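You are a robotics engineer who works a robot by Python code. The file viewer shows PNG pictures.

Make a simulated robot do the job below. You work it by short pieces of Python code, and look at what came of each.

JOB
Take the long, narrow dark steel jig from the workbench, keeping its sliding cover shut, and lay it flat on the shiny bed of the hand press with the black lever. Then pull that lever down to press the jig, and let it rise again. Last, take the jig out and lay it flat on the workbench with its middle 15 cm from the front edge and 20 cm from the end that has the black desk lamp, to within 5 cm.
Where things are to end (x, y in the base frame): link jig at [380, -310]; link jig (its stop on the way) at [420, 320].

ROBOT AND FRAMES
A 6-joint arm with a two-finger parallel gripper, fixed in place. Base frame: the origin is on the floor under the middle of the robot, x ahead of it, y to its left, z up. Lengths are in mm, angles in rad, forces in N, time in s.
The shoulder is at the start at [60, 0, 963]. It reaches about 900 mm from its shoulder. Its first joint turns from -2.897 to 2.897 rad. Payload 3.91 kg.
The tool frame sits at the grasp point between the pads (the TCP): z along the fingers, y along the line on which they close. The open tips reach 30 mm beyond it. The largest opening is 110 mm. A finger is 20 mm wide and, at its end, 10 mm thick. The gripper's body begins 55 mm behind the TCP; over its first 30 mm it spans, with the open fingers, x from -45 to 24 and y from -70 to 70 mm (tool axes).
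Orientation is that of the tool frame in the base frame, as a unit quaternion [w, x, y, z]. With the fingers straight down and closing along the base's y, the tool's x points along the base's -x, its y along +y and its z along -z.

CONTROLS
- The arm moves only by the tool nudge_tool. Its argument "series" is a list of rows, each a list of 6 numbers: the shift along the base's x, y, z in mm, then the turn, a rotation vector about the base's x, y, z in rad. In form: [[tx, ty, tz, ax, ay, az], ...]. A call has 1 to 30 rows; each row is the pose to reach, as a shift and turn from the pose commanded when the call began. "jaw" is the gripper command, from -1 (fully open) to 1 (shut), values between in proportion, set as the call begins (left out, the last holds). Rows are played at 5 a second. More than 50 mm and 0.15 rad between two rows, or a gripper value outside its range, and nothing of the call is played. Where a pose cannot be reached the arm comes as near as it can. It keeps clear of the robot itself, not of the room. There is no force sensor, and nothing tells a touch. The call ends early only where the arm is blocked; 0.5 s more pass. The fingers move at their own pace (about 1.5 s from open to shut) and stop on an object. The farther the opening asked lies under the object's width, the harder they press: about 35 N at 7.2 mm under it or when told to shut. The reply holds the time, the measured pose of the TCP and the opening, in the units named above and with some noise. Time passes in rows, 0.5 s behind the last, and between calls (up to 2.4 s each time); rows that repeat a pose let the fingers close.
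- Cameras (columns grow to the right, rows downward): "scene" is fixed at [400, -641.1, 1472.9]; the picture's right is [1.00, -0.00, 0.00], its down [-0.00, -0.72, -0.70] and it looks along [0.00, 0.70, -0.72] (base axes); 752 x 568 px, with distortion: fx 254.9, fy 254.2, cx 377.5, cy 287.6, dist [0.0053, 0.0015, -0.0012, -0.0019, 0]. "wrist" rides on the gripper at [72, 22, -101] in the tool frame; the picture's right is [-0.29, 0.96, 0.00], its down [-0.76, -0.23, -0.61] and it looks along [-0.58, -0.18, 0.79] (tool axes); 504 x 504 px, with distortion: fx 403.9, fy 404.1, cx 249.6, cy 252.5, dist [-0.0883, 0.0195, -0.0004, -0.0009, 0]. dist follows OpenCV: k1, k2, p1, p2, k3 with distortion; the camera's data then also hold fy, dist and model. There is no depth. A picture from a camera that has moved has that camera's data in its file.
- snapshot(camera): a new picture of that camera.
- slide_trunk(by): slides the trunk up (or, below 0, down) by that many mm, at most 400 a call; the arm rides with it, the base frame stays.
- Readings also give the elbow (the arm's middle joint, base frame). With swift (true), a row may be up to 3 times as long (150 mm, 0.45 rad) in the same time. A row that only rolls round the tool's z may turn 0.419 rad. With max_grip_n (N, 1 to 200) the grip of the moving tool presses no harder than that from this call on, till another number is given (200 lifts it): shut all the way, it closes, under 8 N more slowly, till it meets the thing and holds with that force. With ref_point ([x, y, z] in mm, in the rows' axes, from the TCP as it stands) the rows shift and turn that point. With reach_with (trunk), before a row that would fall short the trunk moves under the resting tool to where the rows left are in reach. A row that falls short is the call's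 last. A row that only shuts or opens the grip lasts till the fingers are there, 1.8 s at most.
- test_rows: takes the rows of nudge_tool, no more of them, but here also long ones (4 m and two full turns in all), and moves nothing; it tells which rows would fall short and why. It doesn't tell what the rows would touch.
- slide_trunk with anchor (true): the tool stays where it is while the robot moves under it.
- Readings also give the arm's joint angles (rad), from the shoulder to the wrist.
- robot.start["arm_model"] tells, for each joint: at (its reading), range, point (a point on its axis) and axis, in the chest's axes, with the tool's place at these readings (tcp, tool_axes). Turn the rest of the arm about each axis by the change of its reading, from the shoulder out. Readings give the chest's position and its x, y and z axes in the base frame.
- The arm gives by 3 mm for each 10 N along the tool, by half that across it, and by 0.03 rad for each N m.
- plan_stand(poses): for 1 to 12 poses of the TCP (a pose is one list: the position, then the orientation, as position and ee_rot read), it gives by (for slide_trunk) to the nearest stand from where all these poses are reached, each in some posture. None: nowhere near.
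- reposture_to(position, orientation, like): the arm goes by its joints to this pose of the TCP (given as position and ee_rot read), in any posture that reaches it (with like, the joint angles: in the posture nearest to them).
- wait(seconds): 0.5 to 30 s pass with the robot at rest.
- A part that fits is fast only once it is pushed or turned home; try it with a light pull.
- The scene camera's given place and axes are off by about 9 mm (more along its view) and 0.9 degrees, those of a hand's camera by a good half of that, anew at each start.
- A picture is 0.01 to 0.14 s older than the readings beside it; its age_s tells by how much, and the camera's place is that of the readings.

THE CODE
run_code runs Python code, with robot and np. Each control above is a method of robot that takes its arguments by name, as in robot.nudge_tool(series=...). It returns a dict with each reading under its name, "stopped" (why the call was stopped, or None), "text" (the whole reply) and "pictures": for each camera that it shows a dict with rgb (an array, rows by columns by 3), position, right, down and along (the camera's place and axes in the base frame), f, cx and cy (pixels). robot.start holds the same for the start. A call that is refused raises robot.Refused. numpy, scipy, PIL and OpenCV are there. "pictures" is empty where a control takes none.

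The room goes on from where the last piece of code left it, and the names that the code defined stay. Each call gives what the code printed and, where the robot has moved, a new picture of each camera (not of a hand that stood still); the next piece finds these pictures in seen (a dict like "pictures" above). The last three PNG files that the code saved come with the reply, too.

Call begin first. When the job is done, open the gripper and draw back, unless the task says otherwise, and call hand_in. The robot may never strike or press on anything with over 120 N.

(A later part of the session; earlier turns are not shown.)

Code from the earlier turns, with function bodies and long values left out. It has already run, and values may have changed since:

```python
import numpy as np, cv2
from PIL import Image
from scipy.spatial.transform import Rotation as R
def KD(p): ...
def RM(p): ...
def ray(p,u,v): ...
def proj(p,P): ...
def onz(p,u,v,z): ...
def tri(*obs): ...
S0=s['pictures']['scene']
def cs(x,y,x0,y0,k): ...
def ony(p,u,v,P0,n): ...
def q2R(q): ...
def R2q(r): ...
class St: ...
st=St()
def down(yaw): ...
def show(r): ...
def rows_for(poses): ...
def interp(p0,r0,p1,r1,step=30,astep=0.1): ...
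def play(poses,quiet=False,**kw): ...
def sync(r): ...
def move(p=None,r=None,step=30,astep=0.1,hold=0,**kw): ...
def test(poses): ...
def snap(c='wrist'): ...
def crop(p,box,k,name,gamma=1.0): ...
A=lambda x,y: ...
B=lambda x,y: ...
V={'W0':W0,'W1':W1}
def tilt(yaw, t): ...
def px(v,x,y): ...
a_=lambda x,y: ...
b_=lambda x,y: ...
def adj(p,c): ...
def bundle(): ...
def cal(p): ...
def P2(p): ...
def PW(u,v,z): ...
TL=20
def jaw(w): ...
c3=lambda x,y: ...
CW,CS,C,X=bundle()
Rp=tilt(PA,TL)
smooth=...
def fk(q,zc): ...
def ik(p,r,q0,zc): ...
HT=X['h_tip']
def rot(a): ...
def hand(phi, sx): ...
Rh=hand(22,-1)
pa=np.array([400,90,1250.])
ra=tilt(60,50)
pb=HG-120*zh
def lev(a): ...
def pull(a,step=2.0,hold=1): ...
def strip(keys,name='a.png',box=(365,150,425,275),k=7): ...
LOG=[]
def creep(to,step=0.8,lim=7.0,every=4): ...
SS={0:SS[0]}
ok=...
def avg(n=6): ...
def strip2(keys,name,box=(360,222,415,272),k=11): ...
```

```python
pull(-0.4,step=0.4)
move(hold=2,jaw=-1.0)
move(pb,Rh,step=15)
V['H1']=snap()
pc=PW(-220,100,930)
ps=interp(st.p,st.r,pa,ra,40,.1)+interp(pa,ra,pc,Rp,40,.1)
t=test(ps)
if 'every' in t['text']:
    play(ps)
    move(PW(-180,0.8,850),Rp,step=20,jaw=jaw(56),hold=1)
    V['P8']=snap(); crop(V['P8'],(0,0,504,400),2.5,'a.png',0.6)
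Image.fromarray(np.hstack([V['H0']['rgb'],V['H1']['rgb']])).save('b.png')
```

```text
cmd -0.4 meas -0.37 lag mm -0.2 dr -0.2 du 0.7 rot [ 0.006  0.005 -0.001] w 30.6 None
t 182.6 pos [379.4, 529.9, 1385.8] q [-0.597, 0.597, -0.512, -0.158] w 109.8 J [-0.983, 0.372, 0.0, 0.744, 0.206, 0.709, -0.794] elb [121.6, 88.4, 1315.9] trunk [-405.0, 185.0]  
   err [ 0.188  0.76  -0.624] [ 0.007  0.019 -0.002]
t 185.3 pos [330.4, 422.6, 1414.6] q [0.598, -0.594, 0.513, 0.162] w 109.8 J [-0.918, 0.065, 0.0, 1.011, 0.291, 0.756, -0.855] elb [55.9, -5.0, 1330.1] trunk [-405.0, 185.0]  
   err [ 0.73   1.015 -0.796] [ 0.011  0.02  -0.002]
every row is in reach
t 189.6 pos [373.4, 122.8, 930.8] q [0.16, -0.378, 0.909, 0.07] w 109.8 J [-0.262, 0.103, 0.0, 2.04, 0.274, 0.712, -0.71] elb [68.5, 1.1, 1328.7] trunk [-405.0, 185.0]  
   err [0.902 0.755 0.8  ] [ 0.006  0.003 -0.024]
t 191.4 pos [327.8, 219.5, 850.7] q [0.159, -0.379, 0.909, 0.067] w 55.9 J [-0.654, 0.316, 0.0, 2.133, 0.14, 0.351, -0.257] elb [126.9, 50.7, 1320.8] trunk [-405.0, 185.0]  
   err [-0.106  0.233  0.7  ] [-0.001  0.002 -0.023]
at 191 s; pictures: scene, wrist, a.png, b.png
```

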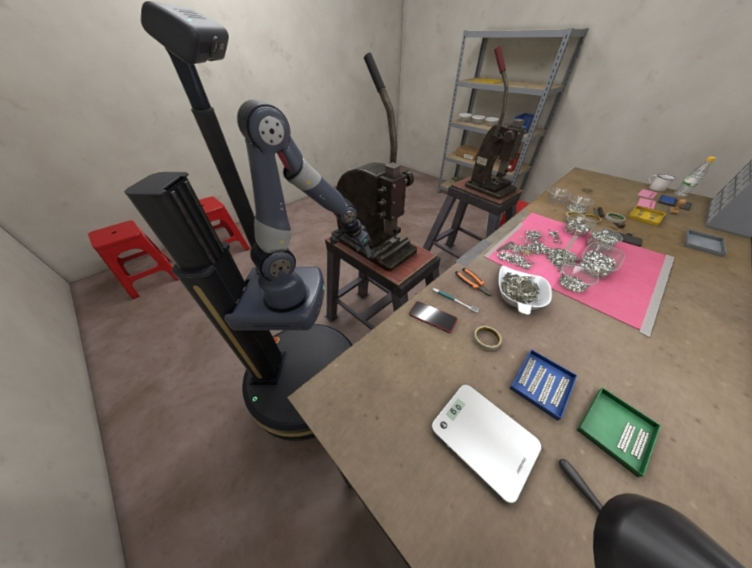

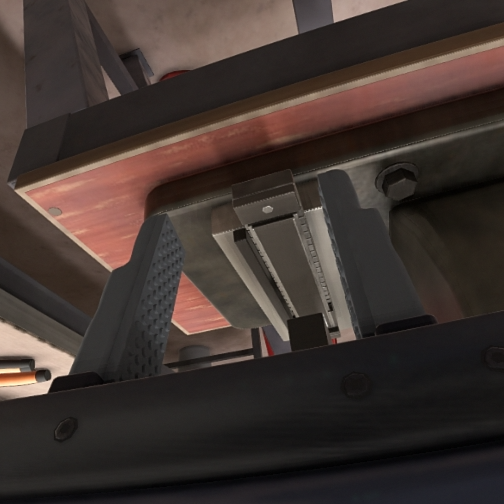

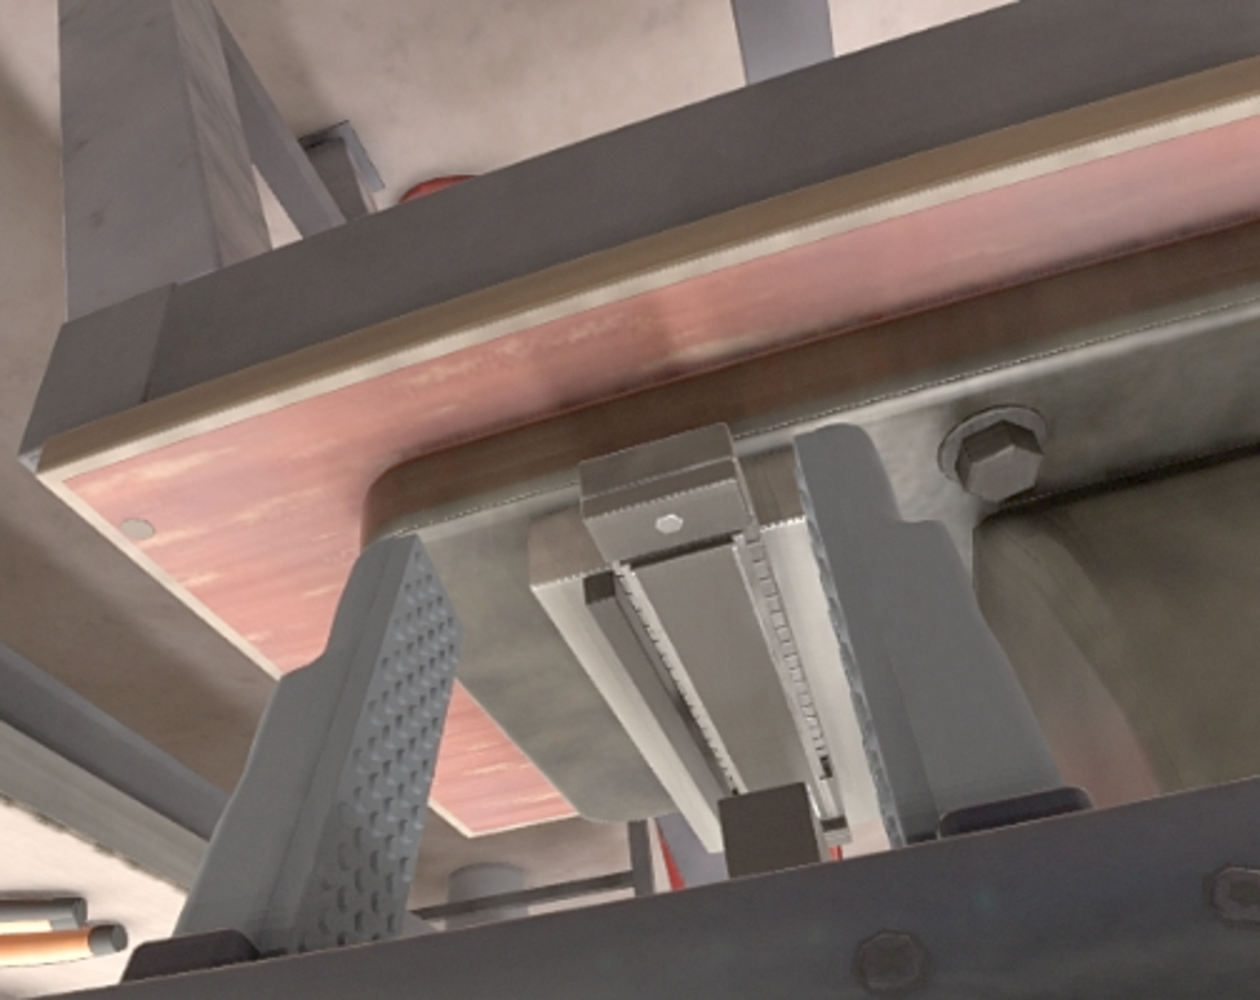

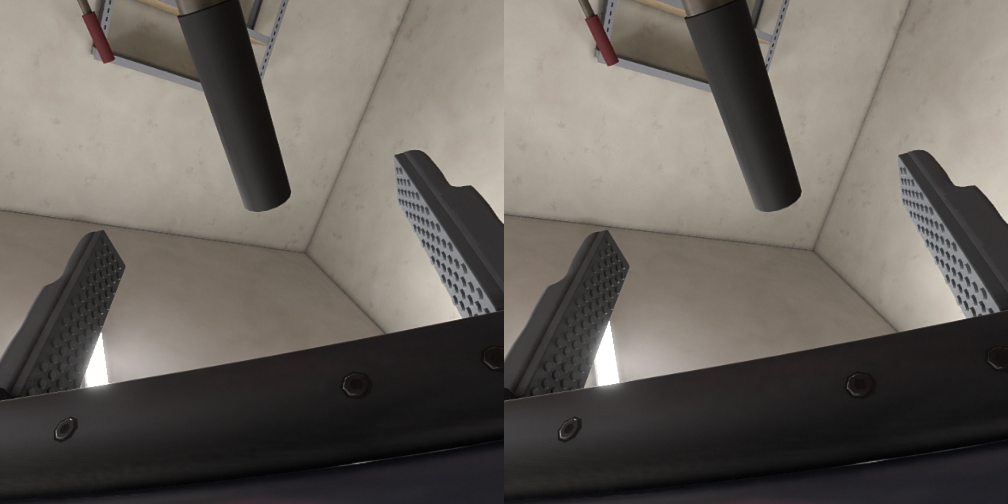

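```python
print('lever tip pred/obs',proj(cal(V['H1']),HT),proj(cal(V['H0']),HT))
print('pin',P2(onz(cal(V['P8']),*px('P8',668,522),789)),'before',P2(onz(cal(V['P6']),*px('P6',595,537),789)))
st.r=R.from_rotvec([0.002,0.002,-0.0225])*st.r
move(PW(-150,0.8,820),Rp,step=12)
move(PW(-124,0.6,804.5),Rp,step=6,hold=1)
move(hold=1,jaw=1.0,quiet=True); r=move(hold=1); u0=P2(r['position']); print(u0)
V['P9']=snap()
move(PW(-124-42,0.6,805),step=4,hold=2); u1=P2(st.last['position']); print(u1,'jig middle u',-42+u1[0]-u0[0])
V['P10']=snap(); crop(V['P10'],(0,0,504,400),2.5,'a.png',0.6)
```

```text
lever tip pred/obs [[275.002 201.838]] [[266.499 200.704]]
pin [-129.509   -0.341  789.   ] before [-127.16    1.05  789.  ]
t 192.6 pos [350.1, 240.6, 819.4] q [0.158, -0.389, 0.905, 0.069] w 55.9 J [-0.663, 0.464, 0.0, 2.056, 0.187, 0.284, -0.321] elb [167.5, 82.7, 1302.2] trunk [-405.0, 185.0]  
   err [ 1.582 -0.464 -0.6  ] [-0.     0.003 -0.001]
t 194.5 pos [367.7, 260.2, 804.8] q [0.157, -0.388, 0.905, 0.068] w 55.9 J [-0.677, 0.552, 0.0, 1.981, 0.178, 0.271, -0.298] elb [187.1, 102.7, 1291.7] trunk [-405.0, 185.0]  
   err [1.463 0.108 0.3  ] [-0.003  0.004 -0.003]
t 195.9 pos [367.4, 259.9, 805.1] q [0.159, -0.389, 0.905, 0.071] w 31.9 J [-0.675, 0.55, 0.0, 1.984, 0.202, 0.265, -0.325] elb [188.6, 103.3, 1290.1] trunk [-405.0, 185.0]  
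   err [ 1.163 -0.192  0.6  ] [ 0.004  0.003 -0.001]
[-123.341    1.577  805.1  ]
t 198.6 pos [338.1, 229.6, 805.1] q [0.158, -0.39, 0.904, 0.07] w 31.9 J [-0.658, 0.483, 0.0, 2.114, 0.276, 0.208, -0.417] elb [173.6, 86.6, 1299.7] trunk [-405.0, 185.0]  
   err [0.721 0.024 0.1  ] [0.001 0.003 0.002]
[-165.488    1.107  805.1  ] jig middle u -84.14687659699014
at 199 s; pictures: scene, wrist, a.png
```

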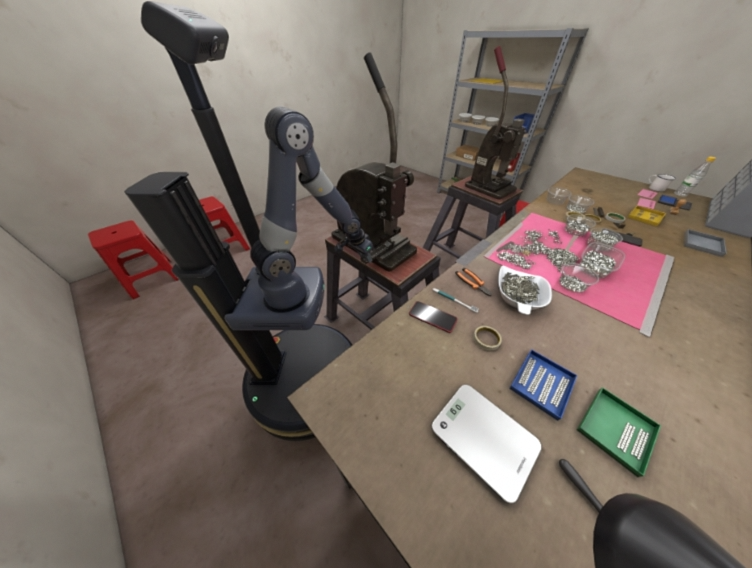

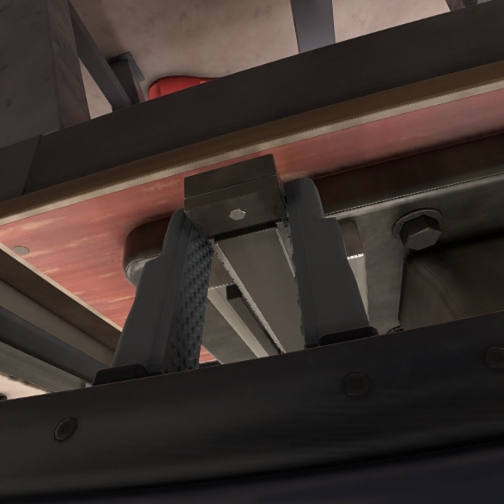

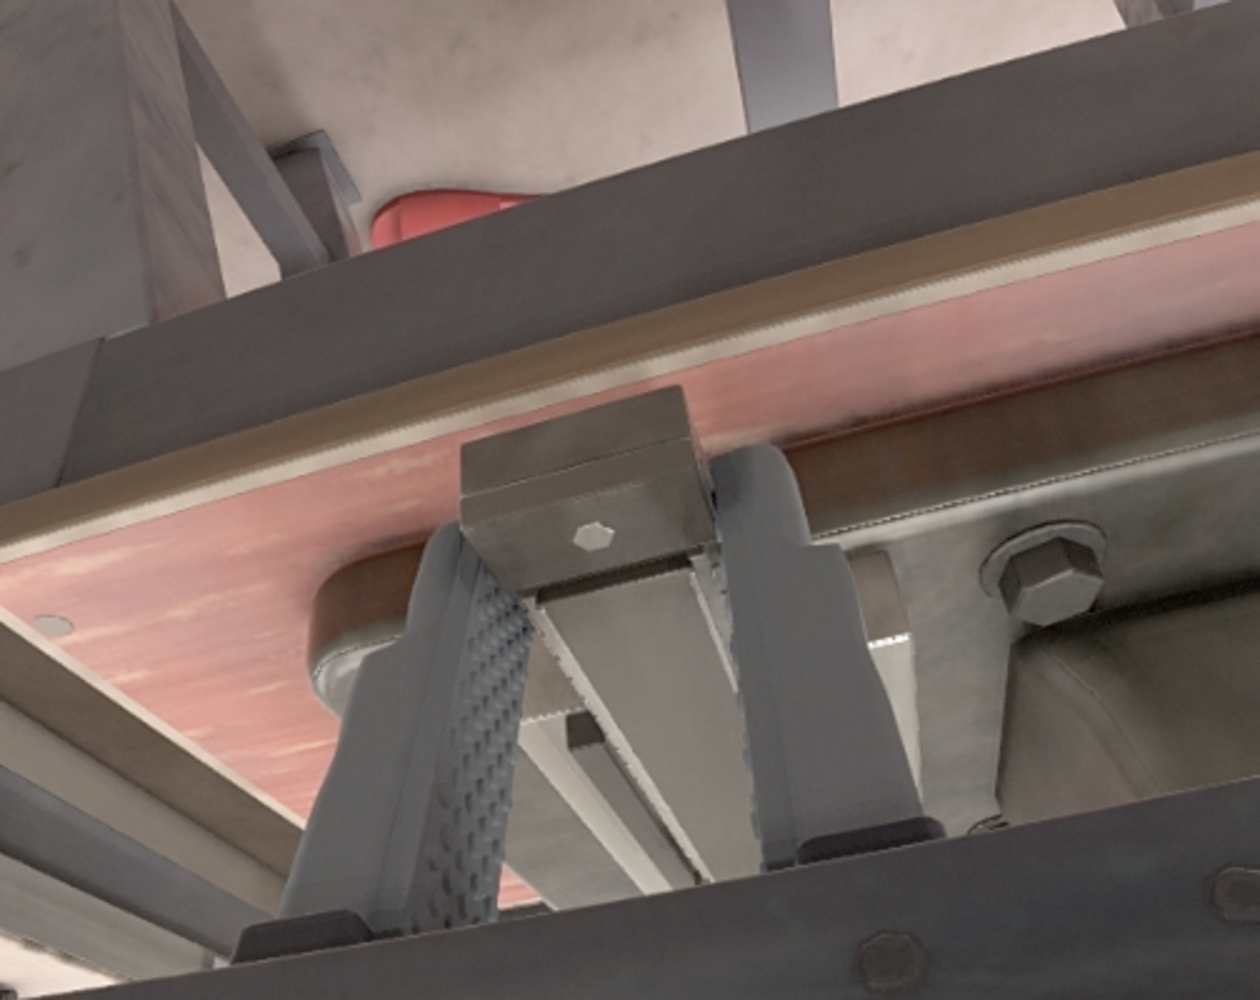

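```python
move(hold=2,jaw=jaw(50),quiet=True)
move(PW(-122.5,0.6,804.3),step=8,hold=1); print(P2(st.last['position']))
move(hold=1,jaw=1.0,quiet=True); r=move(hold=1); UG=P2(r['position']); print(UG)
V['P11']=snap()
move(PW(-124,0.3,819),step=3,hold=2)
V['P12']=snap()
Image.fromarray(np.hstack([(255*(V[k]['rgb'][:380,60:420]/255.)**.6).astype(np.uint8) for k in('G4','P11','P12')])).resize((1620,570),Image.BICUBIC).save('a.png')
```

```text
t 201.3 pos [368.7, 260.9, 803.1] q [0.157, -0.39, 0.905, 0.069] w 50.0 J [-0.677, 0.555, 0.0, 1.977, 0.185, 0.271, -0.305] elb [187.3, 104.3, 1288.1] trunk [-405.0, 185.0]  
   err [ 1.432 -0.282 -1.2  ] [-0.002  0.005  0.001]
[-121.721    1.835  803.1  ]
t 202.8 pos [368.8, 261.1, 803.6] q [0.156, -0.388, 0.906, 0.068] w 31.6 J [-0.679, 0.553, 0.0, 1.976, 0.175, 0.274, -0.293] elb [187.3, 104.3, 1288.1] trunk [-405.0, 185.0]  
   err [ 1.532 -0.082 -0.7  ] [-0.004  0.006 -0.004]
[-121.507    1.77   803.6  ]
t 204.5 pos [368.2, 260.4, 818.1] q [0.161, -0.389, 0.904, 0.069] w 31.6 J [-0.675, 0.508, 0.0, 1.983, 0.162, 0.304, -0.284] elb [178.0, 96.3, 1298.8] trunk [-405.0, 185.0]  
   err [ 2.181  0.101 -0.9  ] [ 0.002 -0.003 -0.001]
at 205 s; pictures: scene, wrist, a.png
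```

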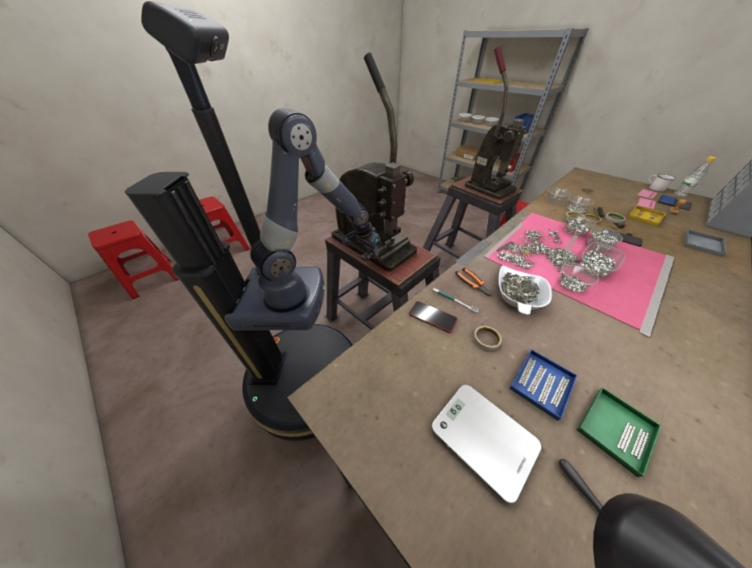

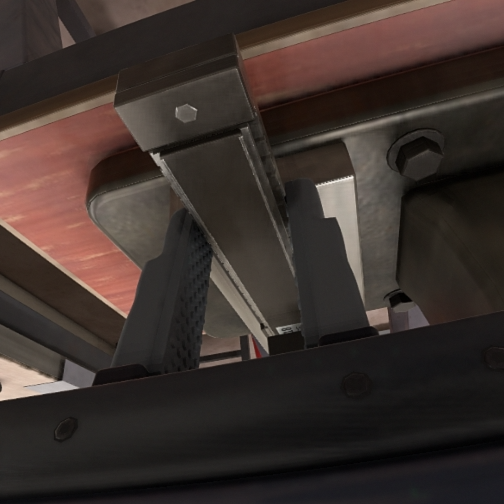

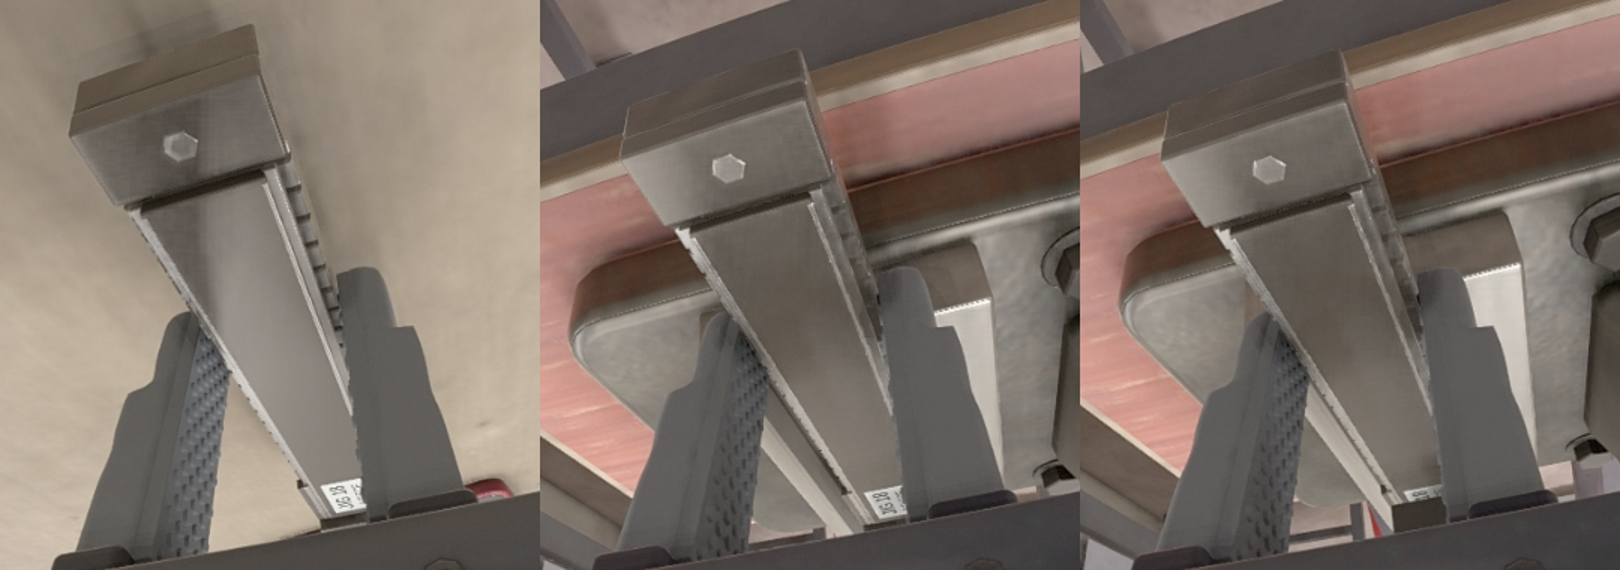

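```python
play(smooth(PW(-205,0.3,820),Rp,10))
play(smooth(PW(-205,30,862),Rp,12))
fd=np.array([1,1,0])/2**.5; Rf=tilt(45,TL)
F=np.array([382.,-312.,0])-39*fd
pm=np.array([385,60,865.])
t=test(interp(st.p,st.r,pm,Rp,60)+interp(pm,Rp,F+[0,0,860],Rf,60)+[(F+[0,0,783],Rf)])
if 'every' in t['text']:
    play(smooth(pm,Rp,20)); play(smooth(F+[0,0,860],Rf,24)); play(smooth(F+[0,0,795],Rf,10))
    V['F0']=snap()
```

```text
t 208.1 pos [311.1, 201.7, 819.2] q [0.16, -0.39, 0.904, 0.07] w 31.6 J [-0.637, 0.367, 0.0, 2.229, 0.304, 0.208, -0.463] elb [144.6, 58.6, 1314.9] trunk [-405.0, 185.0]  
   err [ 0.735  0.254 -0.8  ] [ 0.003 -0.     0.002]
t 210.0 pos [333.4, 180.3, 861.9] q [0.161, -0.389, 0.904, 0.069] w 31.6 J [-0.522, 0.237, 0.0, 2.176, 0.258, 0.401, -0.513] elb [108.3, 28.5, 1326.0] trunk [-405.0, 185.0]  
   err [ 1.456 -0.74  -0.1  ] [ 0.002 -0.003 -0.001]
every row is in reach
t 212.3 pos [384.9, 60.3, 866.2] q [0.161, -0.389, 0.904, 0.07] w 31.6 J [-0.03, 0.269, 0.0, 2.117, 0.483, 0.553, -1.173] elb [127.1, 1.4, 1321.0] trunk [-405.0, 185.0]  
   err [-0.1  0.3  1.2] [ 0.004 -0.002 -0.   ]
t 218.2 pos [355.7, -340.4, 859.1] q [0.159, -0.377, 0.91, 0.069] w 31.6 J [1.009, 0.667, 0.0, 1.513, 0.387, 1.079, -2.0] elb [167.2, -171.5, 1272.2] trunk [-405.0, 185.0]  
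   err [ 1.277 -0.823 -0.9  ] [0.003 0.005 0.001]
t 220.7 pos [354.2, -338.9, 794.8] q [0.159, -0.377, 0.91, 0.069] w 31.6 J [1.009, 0.791, 0.0, 1.546, 0.429, 0.932, -2.073] elb [187.1, -202.3, 1242.7] trunk [-405.0, 185.0]  
   err [-0.223  0.677 -0.2  ] [0.003 0.005 0.001]
at 221 s; pictures: scene, wrist
```

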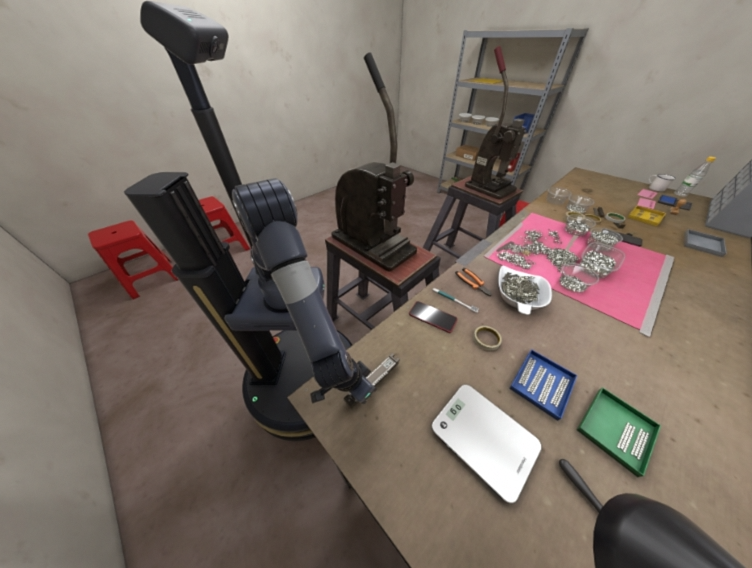

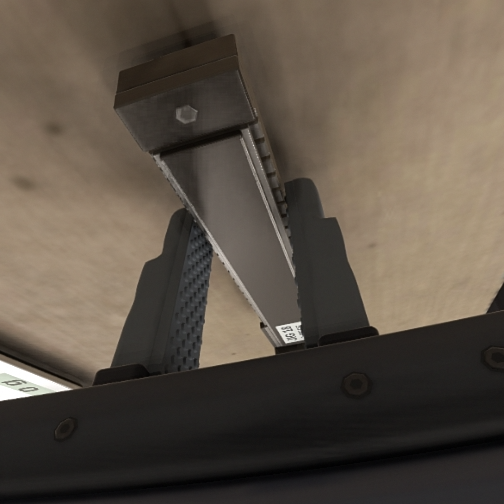

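```python
move(F+[0,0,787],step=3,hold=1,quiet=True)
for z in [785,783.5,782.3,781]:
    r=move(F+[0,0,z],hold=1,quiet=True); e=r['position'][2]-z
    print(z,r['position'],round(e,1))
    if e>1.0: break
move(F+[0,0,783.3],hold=0,quiet=True)
move(hold=2,jaw=jaw(60))
move(F+[0,0,860],step=10)
move([330,-330,1010],down(0),jaw=-1.0,hold=1)
V['F1']=snap(); crop(V['F1'],(0,0,504,400),2.5,'a.png',0.7)
move([400,-310,930],down(0),hold=1)
V['F2']=snap(); crop(V['F2'],(0,0,504,400),2.5,'b.png',0.7)
```

```text
785 [354.3, -338.9, 784.5] -0.5
783.5 [355.5, -338.7, 783.9] 0.4
782.3 [356.4, -338.9, 782.7] 0.4
781 [356.2, -339.1, 782.6] 1.6
t 226.2 pos [354.5, -338.9, 783.8] q [0.161, -0.377, 0.91, 0.069] w 59.9 J [1.007, 0.815, 0.0, 1.545, 0.436, 0.915, -2.086] elb [189.9, -207.7, 1234.8] trunk [-405.0, 185.0]  
   err [0.077 0.677 0.5  ] [0.005 0.001 0.001]
t 228.3 pos [354.9, -339.9, 860.5] q [0.16, -0.377, 0.91, 0.068] w 59.9 J [1.009, 0.665, 0.0, 1.513, 0.389, 1.08, -2.0] elb [166.2, -170.7, 1267.7] trunk [-405.0, 185.0]  
   err [ 0.477 -0.323  0.5  ] [0.002 0.002 0.001]
t 231.3 pos [331.0, -330.4, 1009.3] q [-0.001, 0.001, 1.0, 0.003] w 110.1 J [0.887, 0.374, 0.0, 1.41, 0.005, 1.363, -0.885] elb [125.1, -79.4, 1316.6] trunk [-405.0, 185.0]  
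   err [ 1.  -0.4 -0.7] [ 0.006  0.002 -0.002]
t 232.5 pos [400.0, -309.3, 929.7] q [-0.001, 0.001, 1.0, 0.003] w 110.1 J [0.738, 0.543, 0.0, 1.424, 0.005, 1.178, -0.74] elb [180.2, -110.8, 1292.0] trunk [-405.0, 185.0]  
   err [ 0.   0.7 -0.3] [ 0.006  0.002 -0.002]
at 233 s; pictures: scene, wrist, a.png, b.png
```

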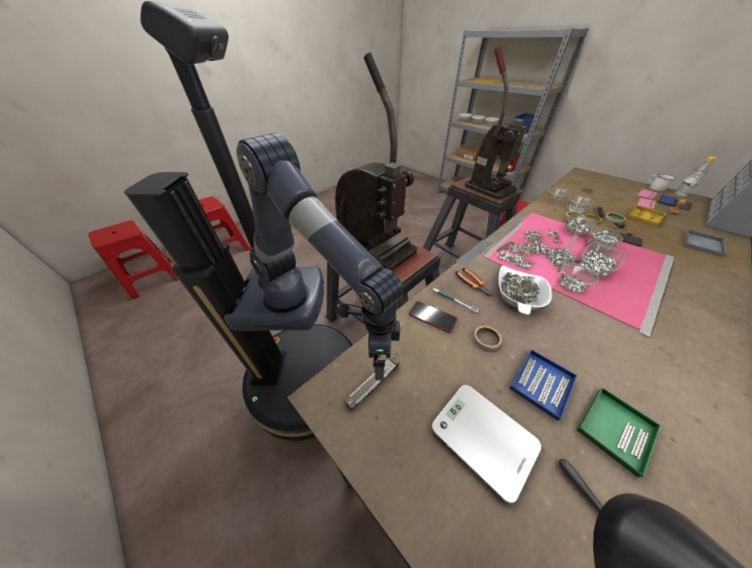

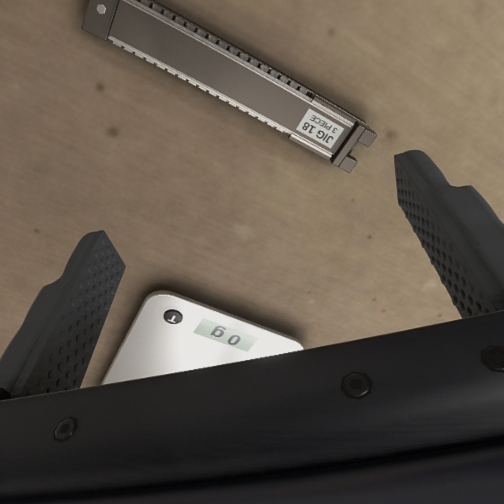

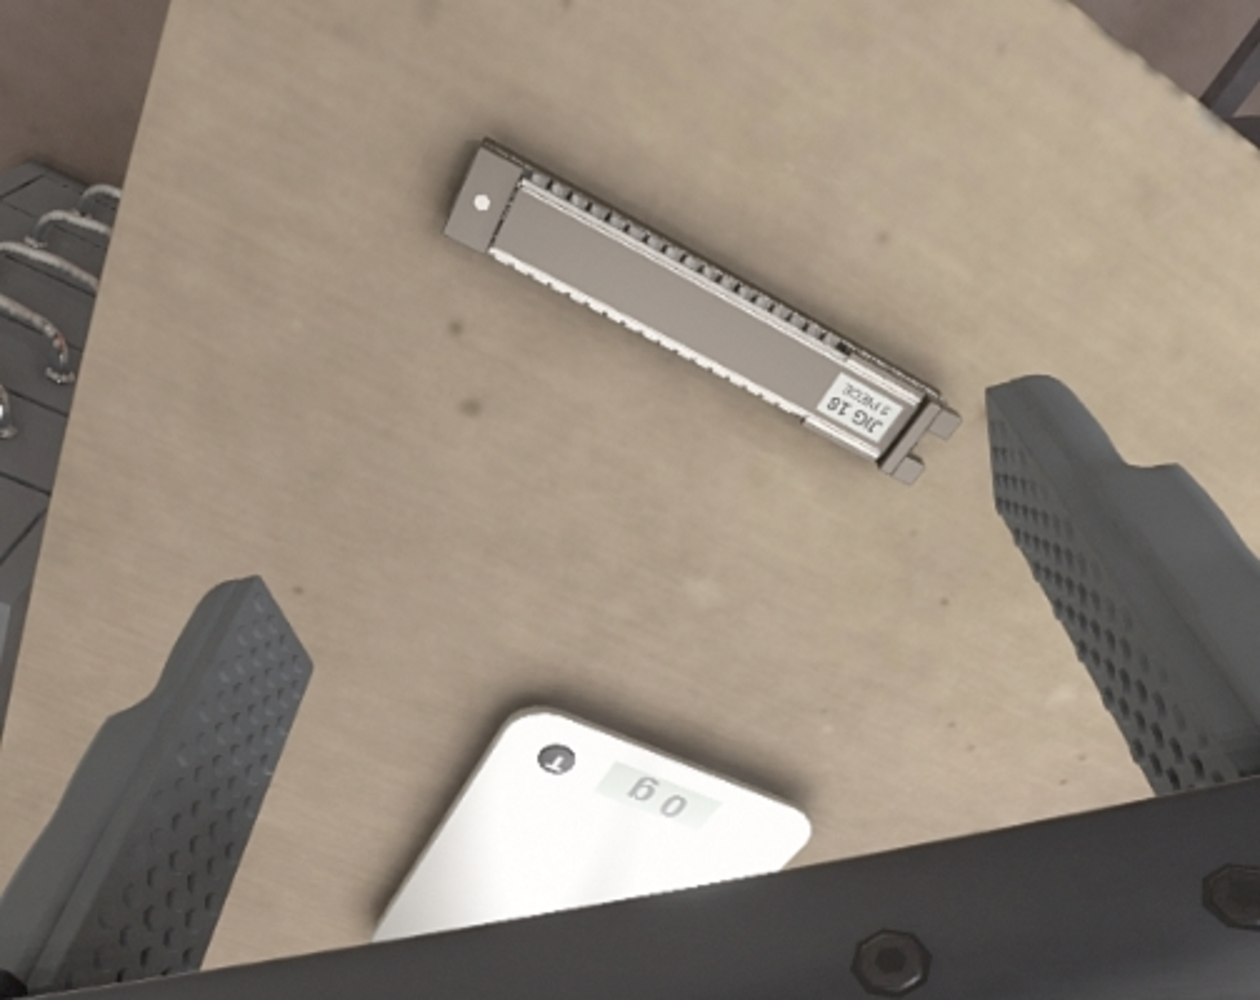

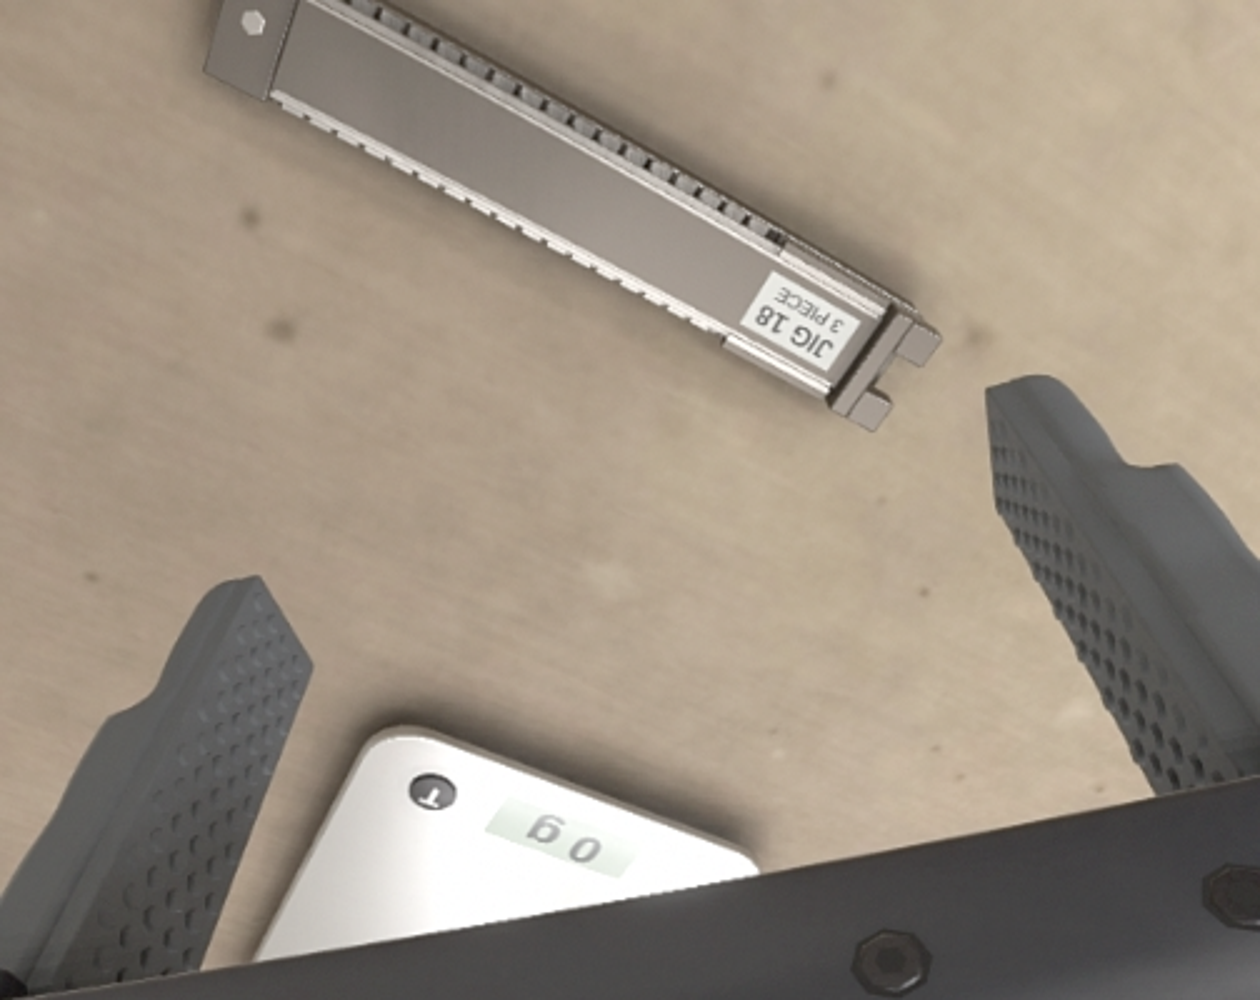

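```python
p=cal(V['F1']); f=lambda x,y,z:onz(p,*px('F1',x,y),z)
pin=f(481,202,768.3); L1=f(842,373,771); L4=f(877,444,771); lab=(L1+L4)/2
d=(lab-pin)[:2]; print('pin-label now',np.linalg.norm(d),'start',np.linalg.norm(((X['L1']+X['L4'])/2-X['pin'])[:2])); d/=np.linalg.norm(d)
mid=pin[:2]+88*d; print('middle',mid)
def dist(a,b):
    a=a[:2];b=b[:2];n=np.array([-(b-a)[1],(b-a)[0]]);return abs((mid-a)@n)/np.linalg.norm(n)
print('front',dist(f(1070,0,752.5),f(1259,148,752.5)),'end',dist(f(171,0,752.5),f(2,745,752.5)))
move([330,-120,1150],down(0),hold=1)
Sf=snap('scene')
df=np.abs(Sf['rgb'].astype(float)/Sf['rgb'].mean()-S0['rgb'].astype(float)/S0['rgb'].mean()).mean(2)
Image.fromarray(np.clip(cv2.GaussianBlur(df,(3,3),0)*500,0,255).astype(np.uint8)).save('a.png')
```

```text
pin-label now 151.29091752885864 start 151.05836806928778
middle [ 384.142 -312.066]
front 141.6244011049445 end 199.57530463691688
t 235.2 pos [331.5, -119.7, 1149.5] q [0.001, 0.001, 1.0, 0.002] w 110.1 J [0.421, -0.026, 0.0, 1.429, 0.005, 1.74, -0.417] elb [26.6, 14.6, 1327.9] trunk [-405.0, 185.0]  
   err [ 1.5  0.3 -0.5] [ 0.004 -0.002 -0.002]
at 235 s; pictures: scene, wrist, a.png
```

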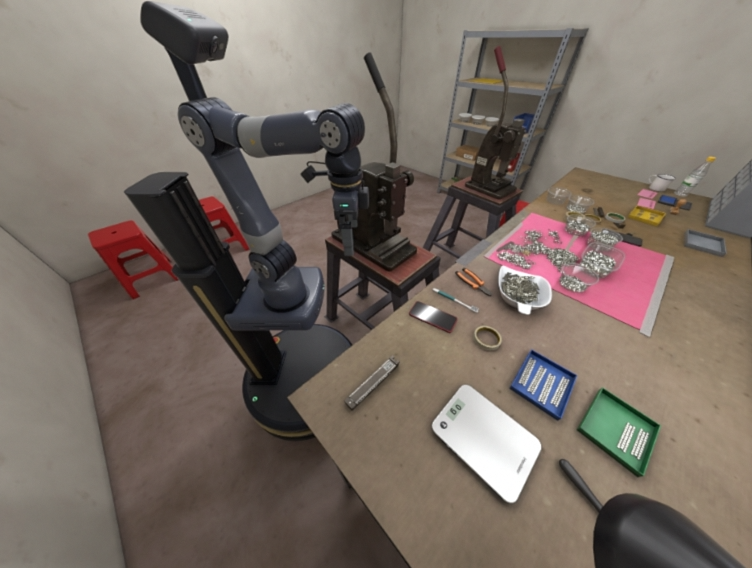

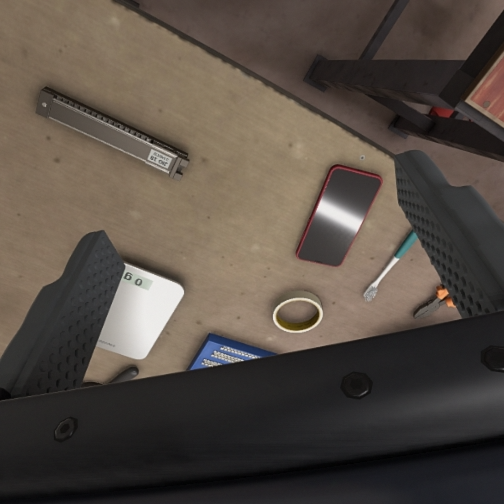

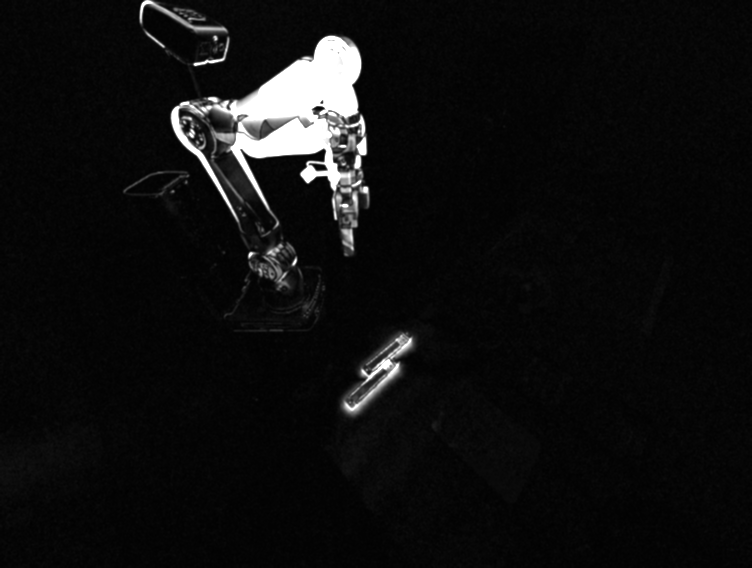

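Request:
hand_in()

```text
Handed in.
```

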